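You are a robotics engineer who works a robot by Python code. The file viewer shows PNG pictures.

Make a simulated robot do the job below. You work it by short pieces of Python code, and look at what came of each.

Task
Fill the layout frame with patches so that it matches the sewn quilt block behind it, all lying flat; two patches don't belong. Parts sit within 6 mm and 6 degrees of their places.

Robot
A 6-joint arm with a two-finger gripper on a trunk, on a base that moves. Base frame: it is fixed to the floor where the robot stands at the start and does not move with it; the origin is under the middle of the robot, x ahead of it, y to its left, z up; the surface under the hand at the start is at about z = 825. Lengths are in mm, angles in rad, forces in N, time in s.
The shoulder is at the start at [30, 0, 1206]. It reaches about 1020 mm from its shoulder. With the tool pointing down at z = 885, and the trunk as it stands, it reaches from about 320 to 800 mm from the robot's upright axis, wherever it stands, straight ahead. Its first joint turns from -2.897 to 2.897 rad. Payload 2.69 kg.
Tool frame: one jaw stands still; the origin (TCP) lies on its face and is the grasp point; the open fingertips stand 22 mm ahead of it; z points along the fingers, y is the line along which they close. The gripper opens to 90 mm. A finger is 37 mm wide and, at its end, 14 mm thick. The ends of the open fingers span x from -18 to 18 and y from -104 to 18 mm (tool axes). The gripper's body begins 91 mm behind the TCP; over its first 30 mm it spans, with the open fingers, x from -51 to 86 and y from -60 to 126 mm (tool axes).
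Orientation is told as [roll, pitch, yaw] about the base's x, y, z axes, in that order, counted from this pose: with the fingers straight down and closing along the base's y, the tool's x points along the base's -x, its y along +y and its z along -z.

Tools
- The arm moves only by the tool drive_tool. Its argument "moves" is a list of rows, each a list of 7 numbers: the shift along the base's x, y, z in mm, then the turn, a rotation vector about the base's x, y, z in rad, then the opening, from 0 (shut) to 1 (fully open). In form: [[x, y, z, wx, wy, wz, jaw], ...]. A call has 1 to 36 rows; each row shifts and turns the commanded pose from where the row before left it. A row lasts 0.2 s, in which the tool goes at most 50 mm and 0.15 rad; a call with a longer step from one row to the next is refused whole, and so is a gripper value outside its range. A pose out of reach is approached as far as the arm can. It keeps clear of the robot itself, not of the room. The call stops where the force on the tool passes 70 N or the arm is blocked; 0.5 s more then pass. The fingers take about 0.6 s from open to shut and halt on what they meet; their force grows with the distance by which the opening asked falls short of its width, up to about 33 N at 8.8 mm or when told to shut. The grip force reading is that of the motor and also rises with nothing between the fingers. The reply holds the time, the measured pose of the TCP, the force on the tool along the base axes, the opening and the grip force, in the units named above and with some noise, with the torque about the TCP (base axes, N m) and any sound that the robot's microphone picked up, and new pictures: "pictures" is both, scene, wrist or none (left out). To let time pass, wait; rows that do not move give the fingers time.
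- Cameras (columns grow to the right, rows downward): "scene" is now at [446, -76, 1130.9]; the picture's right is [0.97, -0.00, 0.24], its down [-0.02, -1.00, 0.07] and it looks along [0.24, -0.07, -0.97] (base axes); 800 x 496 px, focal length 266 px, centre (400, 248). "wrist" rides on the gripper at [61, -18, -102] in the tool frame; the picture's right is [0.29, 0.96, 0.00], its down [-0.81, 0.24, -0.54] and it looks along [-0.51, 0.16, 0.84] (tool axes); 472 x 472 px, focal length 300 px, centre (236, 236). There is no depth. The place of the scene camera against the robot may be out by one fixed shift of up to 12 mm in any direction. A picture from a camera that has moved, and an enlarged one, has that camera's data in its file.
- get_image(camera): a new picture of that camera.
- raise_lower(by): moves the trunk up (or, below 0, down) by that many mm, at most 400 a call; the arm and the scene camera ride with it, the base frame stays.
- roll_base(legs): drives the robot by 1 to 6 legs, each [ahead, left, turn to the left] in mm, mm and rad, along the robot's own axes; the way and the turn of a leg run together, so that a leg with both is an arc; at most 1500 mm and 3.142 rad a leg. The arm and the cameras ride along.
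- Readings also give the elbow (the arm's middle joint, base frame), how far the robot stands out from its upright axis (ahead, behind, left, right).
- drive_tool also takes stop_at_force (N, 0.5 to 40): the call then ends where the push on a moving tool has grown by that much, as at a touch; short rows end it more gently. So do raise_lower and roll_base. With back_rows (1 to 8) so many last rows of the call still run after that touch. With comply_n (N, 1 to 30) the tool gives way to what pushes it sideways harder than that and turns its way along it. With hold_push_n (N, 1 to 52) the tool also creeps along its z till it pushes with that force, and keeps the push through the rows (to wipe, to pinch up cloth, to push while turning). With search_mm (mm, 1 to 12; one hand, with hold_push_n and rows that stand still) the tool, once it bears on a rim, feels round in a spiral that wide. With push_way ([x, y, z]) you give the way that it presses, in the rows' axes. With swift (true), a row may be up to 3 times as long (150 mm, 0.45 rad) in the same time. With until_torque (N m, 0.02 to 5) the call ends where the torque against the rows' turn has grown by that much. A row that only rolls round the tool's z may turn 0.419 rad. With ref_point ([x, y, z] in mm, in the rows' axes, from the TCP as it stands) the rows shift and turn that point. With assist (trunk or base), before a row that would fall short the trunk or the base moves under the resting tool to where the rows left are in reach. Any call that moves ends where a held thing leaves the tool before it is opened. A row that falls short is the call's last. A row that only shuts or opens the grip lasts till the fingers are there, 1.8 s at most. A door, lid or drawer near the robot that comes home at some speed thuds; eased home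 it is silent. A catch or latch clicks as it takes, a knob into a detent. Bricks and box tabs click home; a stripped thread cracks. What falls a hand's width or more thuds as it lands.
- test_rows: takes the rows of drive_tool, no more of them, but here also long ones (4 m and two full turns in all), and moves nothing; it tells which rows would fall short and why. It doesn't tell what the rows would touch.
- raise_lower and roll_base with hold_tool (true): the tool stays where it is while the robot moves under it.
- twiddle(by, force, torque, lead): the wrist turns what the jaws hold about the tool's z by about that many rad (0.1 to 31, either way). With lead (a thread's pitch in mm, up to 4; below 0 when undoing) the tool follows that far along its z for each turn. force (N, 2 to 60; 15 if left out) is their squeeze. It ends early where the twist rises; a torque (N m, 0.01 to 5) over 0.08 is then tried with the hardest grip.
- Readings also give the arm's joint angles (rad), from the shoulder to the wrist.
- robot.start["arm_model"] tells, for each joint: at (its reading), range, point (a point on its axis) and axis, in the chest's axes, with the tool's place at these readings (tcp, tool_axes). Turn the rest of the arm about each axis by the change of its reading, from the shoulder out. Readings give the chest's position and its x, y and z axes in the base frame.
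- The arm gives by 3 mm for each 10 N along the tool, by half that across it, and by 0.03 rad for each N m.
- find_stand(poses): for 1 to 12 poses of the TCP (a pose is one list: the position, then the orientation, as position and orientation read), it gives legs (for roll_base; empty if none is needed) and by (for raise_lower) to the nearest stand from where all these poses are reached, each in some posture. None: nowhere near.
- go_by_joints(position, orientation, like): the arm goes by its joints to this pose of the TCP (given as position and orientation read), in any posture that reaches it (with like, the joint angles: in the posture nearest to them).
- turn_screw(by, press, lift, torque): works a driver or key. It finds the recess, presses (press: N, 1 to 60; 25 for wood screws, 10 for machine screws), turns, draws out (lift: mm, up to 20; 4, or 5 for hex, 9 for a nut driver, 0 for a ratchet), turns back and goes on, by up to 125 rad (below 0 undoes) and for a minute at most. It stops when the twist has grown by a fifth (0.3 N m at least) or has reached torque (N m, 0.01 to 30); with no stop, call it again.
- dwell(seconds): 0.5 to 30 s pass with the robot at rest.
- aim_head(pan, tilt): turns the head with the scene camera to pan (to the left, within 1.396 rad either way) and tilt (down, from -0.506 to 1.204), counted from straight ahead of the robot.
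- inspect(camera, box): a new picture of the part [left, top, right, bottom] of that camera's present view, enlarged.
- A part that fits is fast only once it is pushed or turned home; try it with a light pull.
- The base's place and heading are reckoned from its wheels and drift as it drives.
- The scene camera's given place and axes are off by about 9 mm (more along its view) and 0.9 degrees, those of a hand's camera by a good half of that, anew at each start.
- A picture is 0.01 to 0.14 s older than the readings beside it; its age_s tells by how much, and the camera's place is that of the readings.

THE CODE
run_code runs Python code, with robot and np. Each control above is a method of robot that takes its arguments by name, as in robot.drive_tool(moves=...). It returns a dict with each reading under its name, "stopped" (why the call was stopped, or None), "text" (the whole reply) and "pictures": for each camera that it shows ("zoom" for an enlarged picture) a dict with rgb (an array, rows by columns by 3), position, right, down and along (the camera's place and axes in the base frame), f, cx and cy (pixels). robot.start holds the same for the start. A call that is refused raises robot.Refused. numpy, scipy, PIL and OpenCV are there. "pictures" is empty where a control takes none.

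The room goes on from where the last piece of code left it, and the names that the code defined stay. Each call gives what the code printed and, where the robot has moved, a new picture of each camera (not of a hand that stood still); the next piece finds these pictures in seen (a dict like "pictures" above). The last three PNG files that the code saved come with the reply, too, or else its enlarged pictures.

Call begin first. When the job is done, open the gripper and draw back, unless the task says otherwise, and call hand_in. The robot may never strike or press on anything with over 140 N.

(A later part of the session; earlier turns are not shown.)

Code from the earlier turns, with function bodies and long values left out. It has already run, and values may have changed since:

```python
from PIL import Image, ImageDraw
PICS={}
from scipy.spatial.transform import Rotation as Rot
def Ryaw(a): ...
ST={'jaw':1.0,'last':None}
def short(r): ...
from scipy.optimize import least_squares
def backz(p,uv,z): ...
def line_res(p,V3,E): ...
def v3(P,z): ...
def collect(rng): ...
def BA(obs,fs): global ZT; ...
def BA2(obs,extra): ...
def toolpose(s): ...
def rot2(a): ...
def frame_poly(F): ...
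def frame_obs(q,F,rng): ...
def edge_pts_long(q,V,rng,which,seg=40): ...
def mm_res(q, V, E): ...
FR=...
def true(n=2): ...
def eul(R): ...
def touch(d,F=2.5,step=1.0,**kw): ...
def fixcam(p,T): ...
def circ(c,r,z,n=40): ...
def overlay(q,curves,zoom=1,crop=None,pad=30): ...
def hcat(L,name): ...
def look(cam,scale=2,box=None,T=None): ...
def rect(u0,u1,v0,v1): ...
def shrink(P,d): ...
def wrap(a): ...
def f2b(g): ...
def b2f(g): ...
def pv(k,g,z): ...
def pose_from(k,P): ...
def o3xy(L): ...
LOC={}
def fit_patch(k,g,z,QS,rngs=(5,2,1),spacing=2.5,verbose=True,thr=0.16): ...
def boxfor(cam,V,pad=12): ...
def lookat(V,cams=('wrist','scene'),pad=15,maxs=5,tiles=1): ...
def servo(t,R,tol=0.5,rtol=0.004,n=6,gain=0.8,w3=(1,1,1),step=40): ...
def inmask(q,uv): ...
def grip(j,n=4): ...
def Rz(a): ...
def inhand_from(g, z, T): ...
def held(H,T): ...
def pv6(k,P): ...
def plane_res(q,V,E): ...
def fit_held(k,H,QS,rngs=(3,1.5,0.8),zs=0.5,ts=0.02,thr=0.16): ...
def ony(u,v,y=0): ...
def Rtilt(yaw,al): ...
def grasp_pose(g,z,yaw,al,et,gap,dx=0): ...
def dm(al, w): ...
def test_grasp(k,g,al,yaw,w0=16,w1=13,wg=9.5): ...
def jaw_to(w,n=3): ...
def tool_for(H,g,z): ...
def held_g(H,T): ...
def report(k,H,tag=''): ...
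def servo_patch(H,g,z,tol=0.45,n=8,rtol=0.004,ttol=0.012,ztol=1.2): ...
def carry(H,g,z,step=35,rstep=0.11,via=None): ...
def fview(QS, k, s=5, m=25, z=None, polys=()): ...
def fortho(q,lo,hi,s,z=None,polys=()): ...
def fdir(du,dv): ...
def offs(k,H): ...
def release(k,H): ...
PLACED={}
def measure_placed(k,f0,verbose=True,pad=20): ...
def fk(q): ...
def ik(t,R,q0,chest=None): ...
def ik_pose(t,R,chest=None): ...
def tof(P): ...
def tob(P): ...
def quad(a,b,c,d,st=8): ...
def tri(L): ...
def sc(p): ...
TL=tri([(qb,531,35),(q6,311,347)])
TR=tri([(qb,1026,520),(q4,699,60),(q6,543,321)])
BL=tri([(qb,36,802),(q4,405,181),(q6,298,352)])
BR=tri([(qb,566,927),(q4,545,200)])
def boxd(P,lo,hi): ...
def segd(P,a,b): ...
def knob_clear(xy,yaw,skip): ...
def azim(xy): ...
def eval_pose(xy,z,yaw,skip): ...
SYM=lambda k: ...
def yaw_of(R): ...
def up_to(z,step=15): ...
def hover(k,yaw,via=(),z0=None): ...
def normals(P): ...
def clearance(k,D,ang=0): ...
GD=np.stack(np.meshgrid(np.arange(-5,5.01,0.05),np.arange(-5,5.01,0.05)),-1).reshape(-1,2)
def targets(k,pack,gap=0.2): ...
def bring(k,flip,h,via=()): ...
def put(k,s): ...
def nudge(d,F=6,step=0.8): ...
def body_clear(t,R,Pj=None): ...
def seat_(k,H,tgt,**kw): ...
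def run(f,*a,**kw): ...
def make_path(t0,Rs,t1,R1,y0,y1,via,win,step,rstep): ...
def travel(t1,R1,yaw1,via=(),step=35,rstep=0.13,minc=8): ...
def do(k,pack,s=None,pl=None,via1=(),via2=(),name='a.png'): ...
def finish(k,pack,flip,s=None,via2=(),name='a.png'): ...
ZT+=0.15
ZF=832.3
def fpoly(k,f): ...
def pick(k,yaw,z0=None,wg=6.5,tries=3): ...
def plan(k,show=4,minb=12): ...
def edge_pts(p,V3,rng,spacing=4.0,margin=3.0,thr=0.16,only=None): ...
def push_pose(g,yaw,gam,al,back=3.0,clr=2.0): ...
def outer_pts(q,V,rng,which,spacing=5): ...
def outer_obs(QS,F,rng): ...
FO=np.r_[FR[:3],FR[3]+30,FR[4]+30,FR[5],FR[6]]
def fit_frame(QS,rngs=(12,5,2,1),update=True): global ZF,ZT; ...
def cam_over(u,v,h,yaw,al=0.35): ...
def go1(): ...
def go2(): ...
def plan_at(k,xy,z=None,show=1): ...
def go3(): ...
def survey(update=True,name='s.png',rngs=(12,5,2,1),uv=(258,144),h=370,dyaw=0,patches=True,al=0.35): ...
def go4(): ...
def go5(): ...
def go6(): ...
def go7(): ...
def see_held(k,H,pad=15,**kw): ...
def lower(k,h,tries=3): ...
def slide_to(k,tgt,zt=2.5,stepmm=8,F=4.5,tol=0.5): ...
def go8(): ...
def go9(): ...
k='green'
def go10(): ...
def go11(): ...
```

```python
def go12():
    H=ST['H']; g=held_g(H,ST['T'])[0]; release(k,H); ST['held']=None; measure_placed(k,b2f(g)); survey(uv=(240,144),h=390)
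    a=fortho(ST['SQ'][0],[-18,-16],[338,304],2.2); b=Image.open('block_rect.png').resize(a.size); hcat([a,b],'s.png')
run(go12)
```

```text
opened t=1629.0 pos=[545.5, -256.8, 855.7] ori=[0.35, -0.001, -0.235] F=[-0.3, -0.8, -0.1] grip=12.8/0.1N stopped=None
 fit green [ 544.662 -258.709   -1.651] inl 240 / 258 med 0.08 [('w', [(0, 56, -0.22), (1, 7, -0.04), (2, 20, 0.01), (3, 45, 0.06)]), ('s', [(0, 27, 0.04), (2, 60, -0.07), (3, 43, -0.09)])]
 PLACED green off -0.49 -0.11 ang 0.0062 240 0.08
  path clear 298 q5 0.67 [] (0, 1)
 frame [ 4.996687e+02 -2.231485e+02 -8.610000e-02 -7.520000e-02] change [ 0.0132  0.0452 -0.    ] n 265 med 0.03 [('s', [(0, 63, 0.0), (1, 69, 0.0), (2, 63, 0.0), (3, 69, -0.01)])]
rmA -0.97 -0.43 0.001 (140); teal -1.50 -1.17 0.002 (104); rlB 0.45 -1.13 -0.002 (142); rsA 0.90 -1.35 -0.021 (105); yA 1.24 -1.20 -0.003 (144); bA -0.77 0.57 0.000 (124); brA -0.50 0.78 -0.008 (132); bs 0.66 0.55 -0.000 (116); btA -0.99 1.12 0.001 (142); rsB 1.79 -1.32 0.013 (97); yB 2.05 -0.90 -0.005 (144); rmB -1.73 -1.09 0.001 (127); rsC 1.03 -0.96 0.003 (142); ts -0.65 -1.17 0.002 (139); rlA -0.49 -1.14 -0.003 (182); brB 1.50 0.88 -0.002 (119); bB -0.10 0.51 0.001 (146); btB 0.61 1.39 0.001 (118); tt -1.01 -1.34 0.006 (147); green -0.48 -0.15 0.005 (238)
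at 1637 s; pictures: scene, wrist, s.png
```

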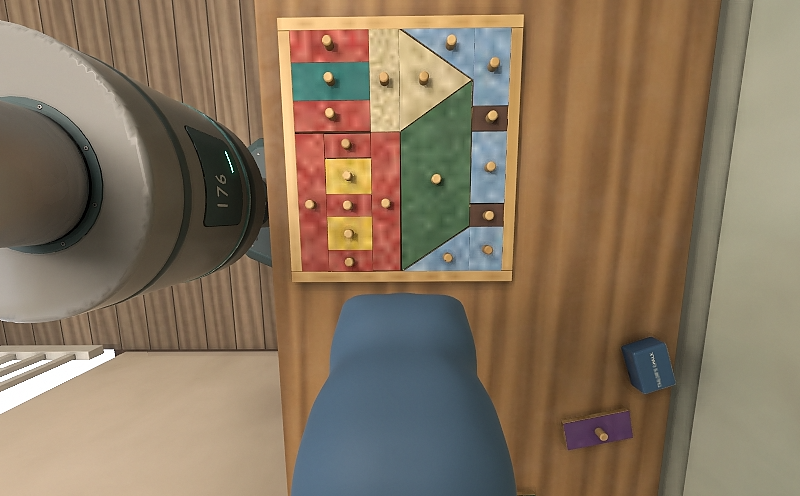

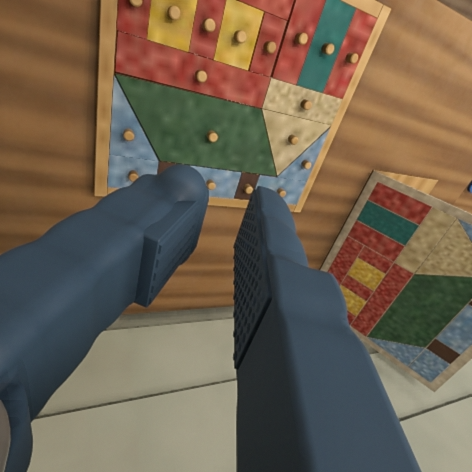

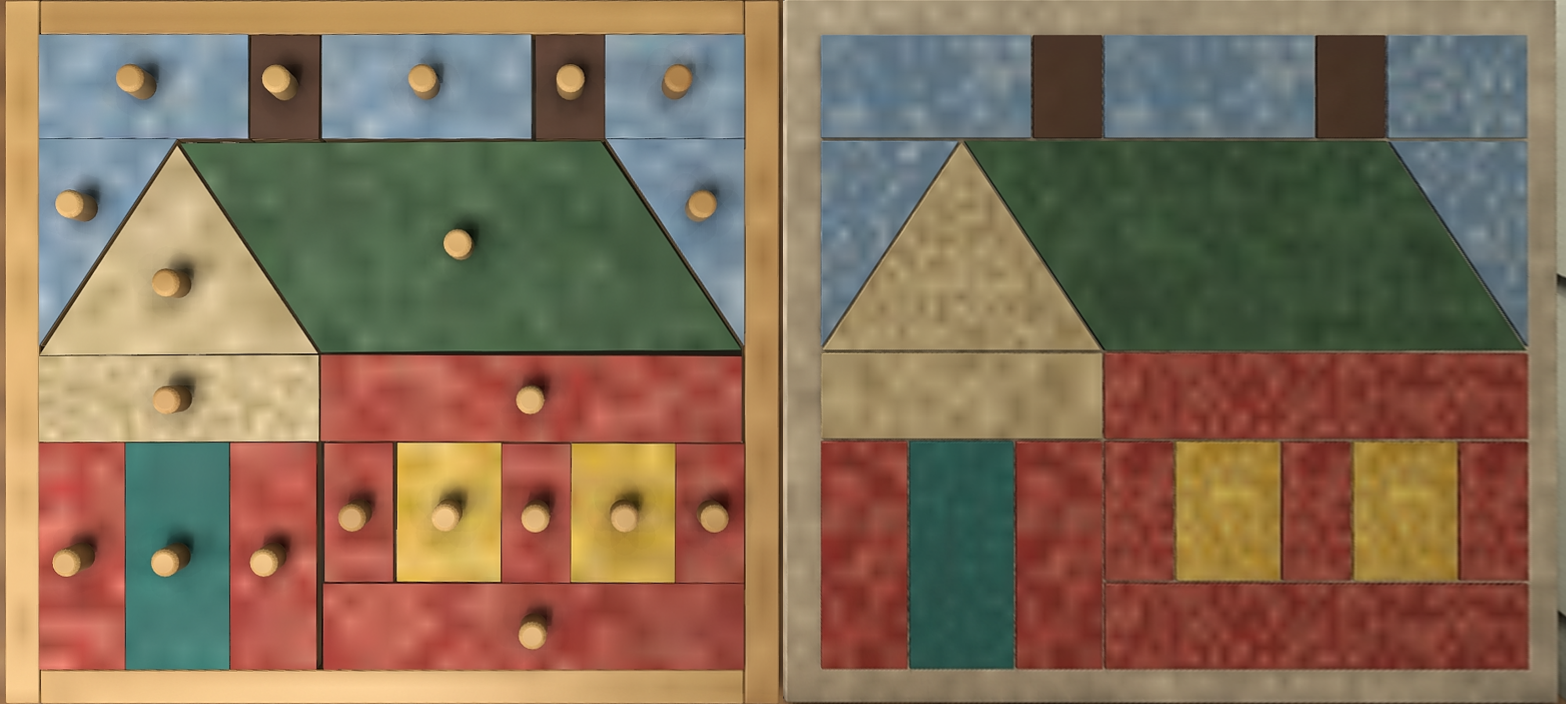

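```python
def go13():
    QQ=[ST['SQ'][0]]; L=[]
    for uv,dyaw in (((-20,144),0),((340,144),np.pi-0.35)):
        yaw=FR[2]+dyaw; t,R=cam_over(*uv,190,yaw,0.0)
        if dyaw: t,R=cam_over(350,100,190,FR[2]+2.2,0.0); yaw=FR[2]+2.2
        travel(t,R,yaw); true(4); q=lookat(v3(frame_poly(FO),FO[6]),cams=('scene',),pad=10,tiles=2)[0]; QQ.append(q)
        I=Image.fromarray(q['rgb']); L.append(I.resize((int(I.size[0]*600/I.size[1]),600)))
    hcat(L,'a.png'); out=[]
    for k in PLACED:
        g=f2b(PLACED[k]); ob=[]
        for q in QQ:
            E=edge_pts(q,pv(k,g,ZF),1.0,spacing=2)
            if len(E): E=E[~inmask(q,E[:,1:3])]
            if len(E): ob.append((q,E))
        mk=lambda x:(np.r_[g[:2],ZF]+x[:3],Rot.from_rotvec(x[3:]).as_matrix()@Rz(g[2]))
        s=least_squares(lambda x:np.concatenate([plane_res(q,pv6(k,mk(x)),E) for q,E in ob]+[x*[.05,.05,.05,2,2,2]]),np.zeros(6),loss='cauchy',f_scale=0.2,x_scale=[1,1,1,.02,.02,.02])
        out.append('%s dz %.1f tilt %.1fdeg'%(k,s.x[2],np.degrees(np.hypot(*s.x[3:5]))))
    print('; '.join(out))
    t,R=cam_over(700,300,330,FR[2],0.2); t=np.array([600,-560,1100.]); travel(t,Rtilt(FR[2],0.0),FR[2]); true(4); q=look('scene',2)
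    FRn=FR.copy(); now=fortho(q,[400,150],[800,600],1.2,z=ZT)
    FR[:3]=[500.954,-233.485,-0.10204]; old=fortho(sc(PICS['m2']),[400,150],[800,600],1.2,z=ZT); FR[:]=FRn
    hcat([old,now],'b.png')
    qs=ST['SQ'][0]
run(go13)
```

```text
path clear 176 q5 0.77 [] (0, 1)
  path clear 178 q5 0.75 [] (0, 1)
rmA dz 0.2 tilt 0.3deg; teal dz 0.4 tilt 0.1deg; rlB dz -0.6 tilt 1.1deg; rsA dz 0.4 tilt 2.7deg; yA dz 0.0 tilt 0.5deg; bA dz 0.2 tilt 0.4deg; brA dz 0.2 tilt 0.4deg; bs dz -0.5 tilt 1.2deg; btA dz 0.1 tilt 0.2deg; rsB dz 0.5 tilt 1.5deg; yB dz 0.1 tilt 0.2deg; rmB dz 0.2 tilt 0.2deg; rsC dz 0.2 tilt 0.1deg; ts dz -0.0 tilt 0.1deg; rlA dz -0.2 tilt 0.2deg; brB dz 0.2 tilt 0.3deg; bB dz 0.4 tilt 0.1deg; btB dz 0.0 tilt 1.5deg; tt dz 0.2 tilt 0.1deg; green dz -0.0 tilt 0.5deg
  path clear 230 q5 0.77 [] (0, 1)
at 1657 s; pictures: scene, wrist, a.png, b.png
```

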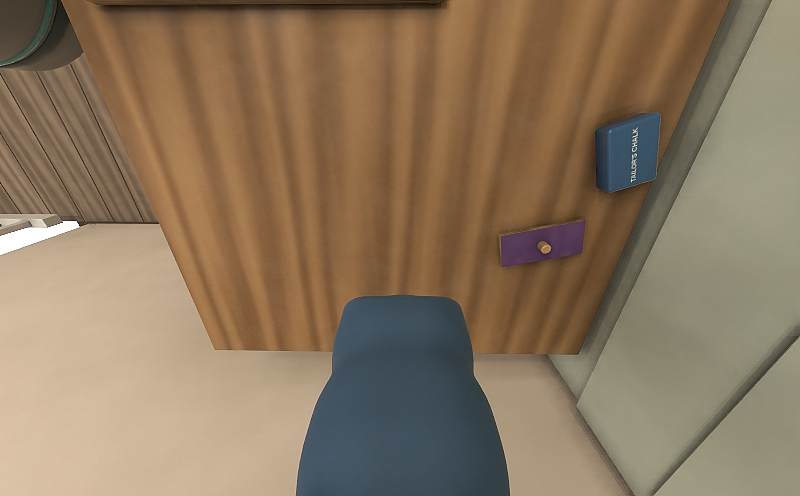

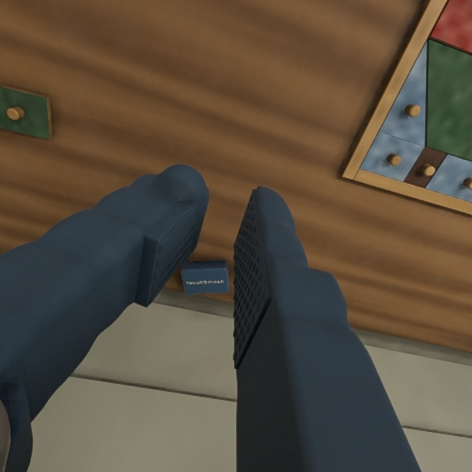

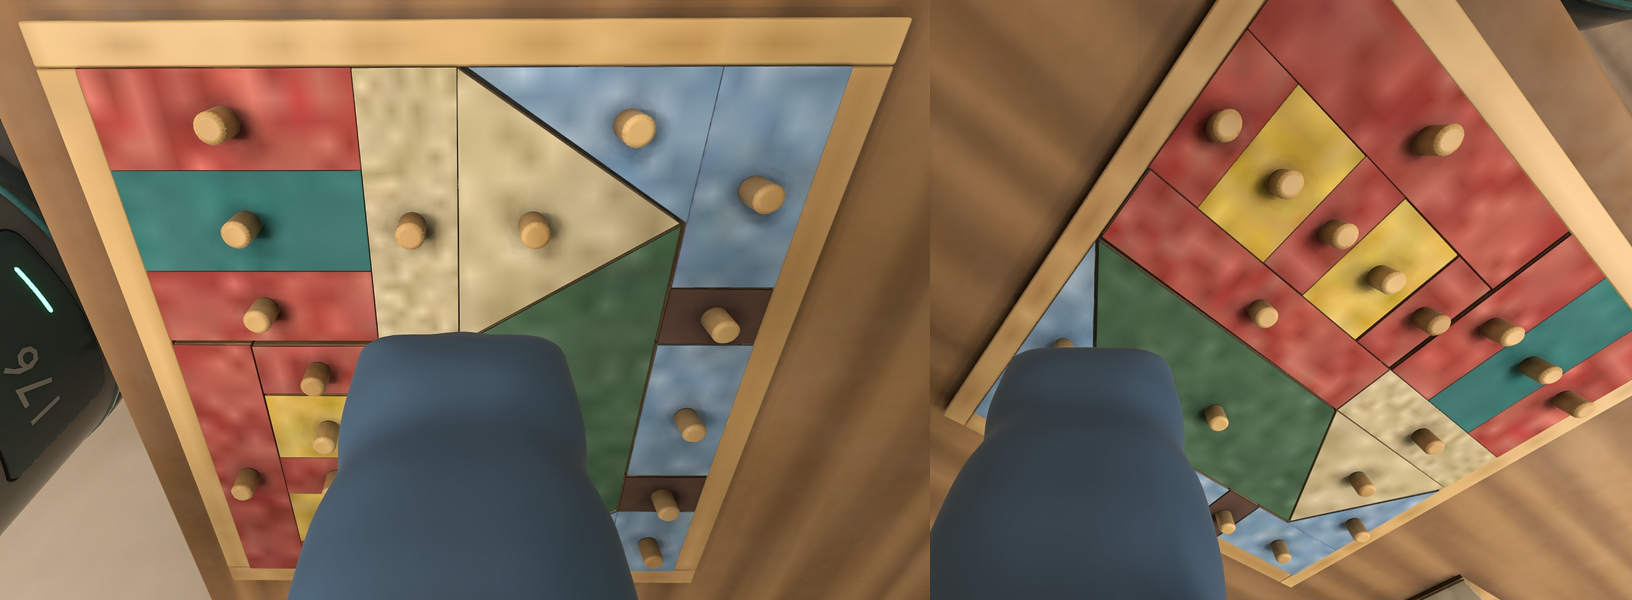

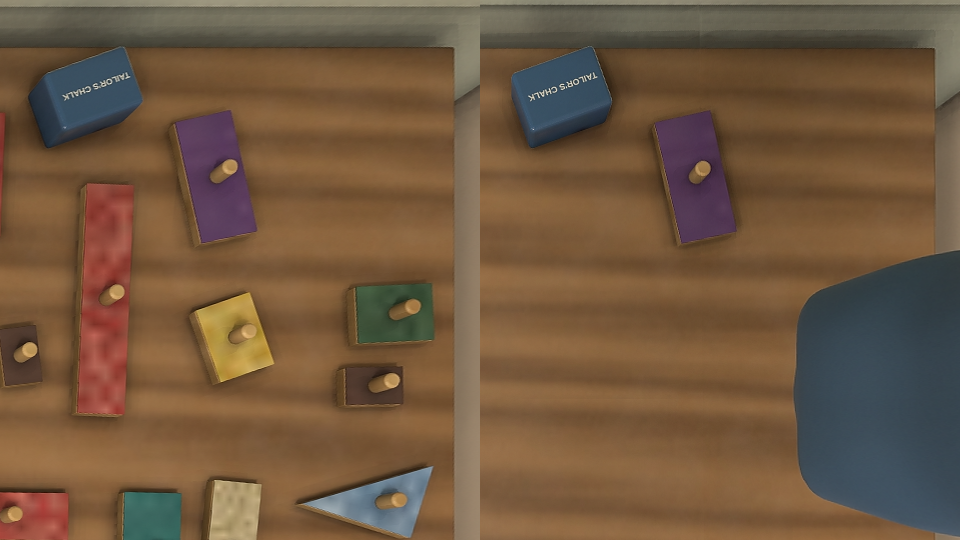

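```python
def go14():
    q=look('wrist',2); print('spare green now',np.round(b2f([*backz(q,np.array([[2*15.,2*114]]),ZT+13)[0,:2],0])[:2]),'was',np.round(LOC['gs'][:2]))
    ST['jaw']=1.0; travel([440,-230,1150],Ryaw(-0.1),-0.1); grip(1.0,2); true(4); print(short(ST['last']))
    q=look('wrist',1.6); B=tob(tof_blk)
    overlay(q,[(B,(255,0,255))],crop=[0,0,755,755]).save('a.png')
FRn=FR.copy(); FR[:3]=[500.954,-233.485,-0.10204]; tof_blk=tof([BL,BR,TR,TL]); FR[:]=FRn
run(go14)
```

```text
spare green now [726. 337.] was [725. 338.]
  path clear 229 q5 1.17 [] (0, 1)
t=1663.3 pos=[439.0, -229.4, 1151.5] ori=[0.004, -0.001, -0.102] F=[-0.6, -0.4, -0.2] grip=90.1/0.1N stopped=None
at 1663 s; pictures: scene, wrist, a.png
```

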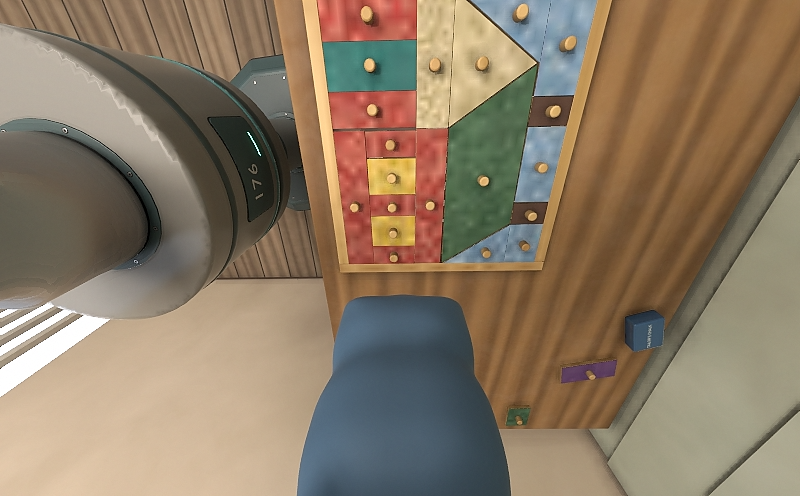

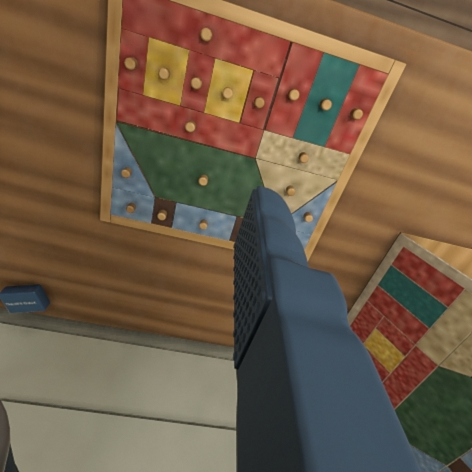

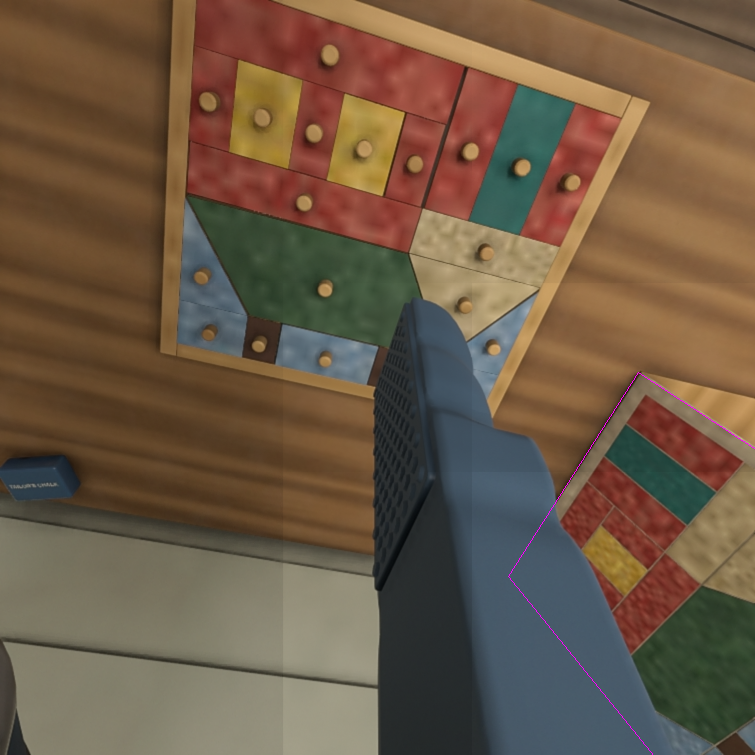

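Request:
hand_in()

```text
Handed in.
```

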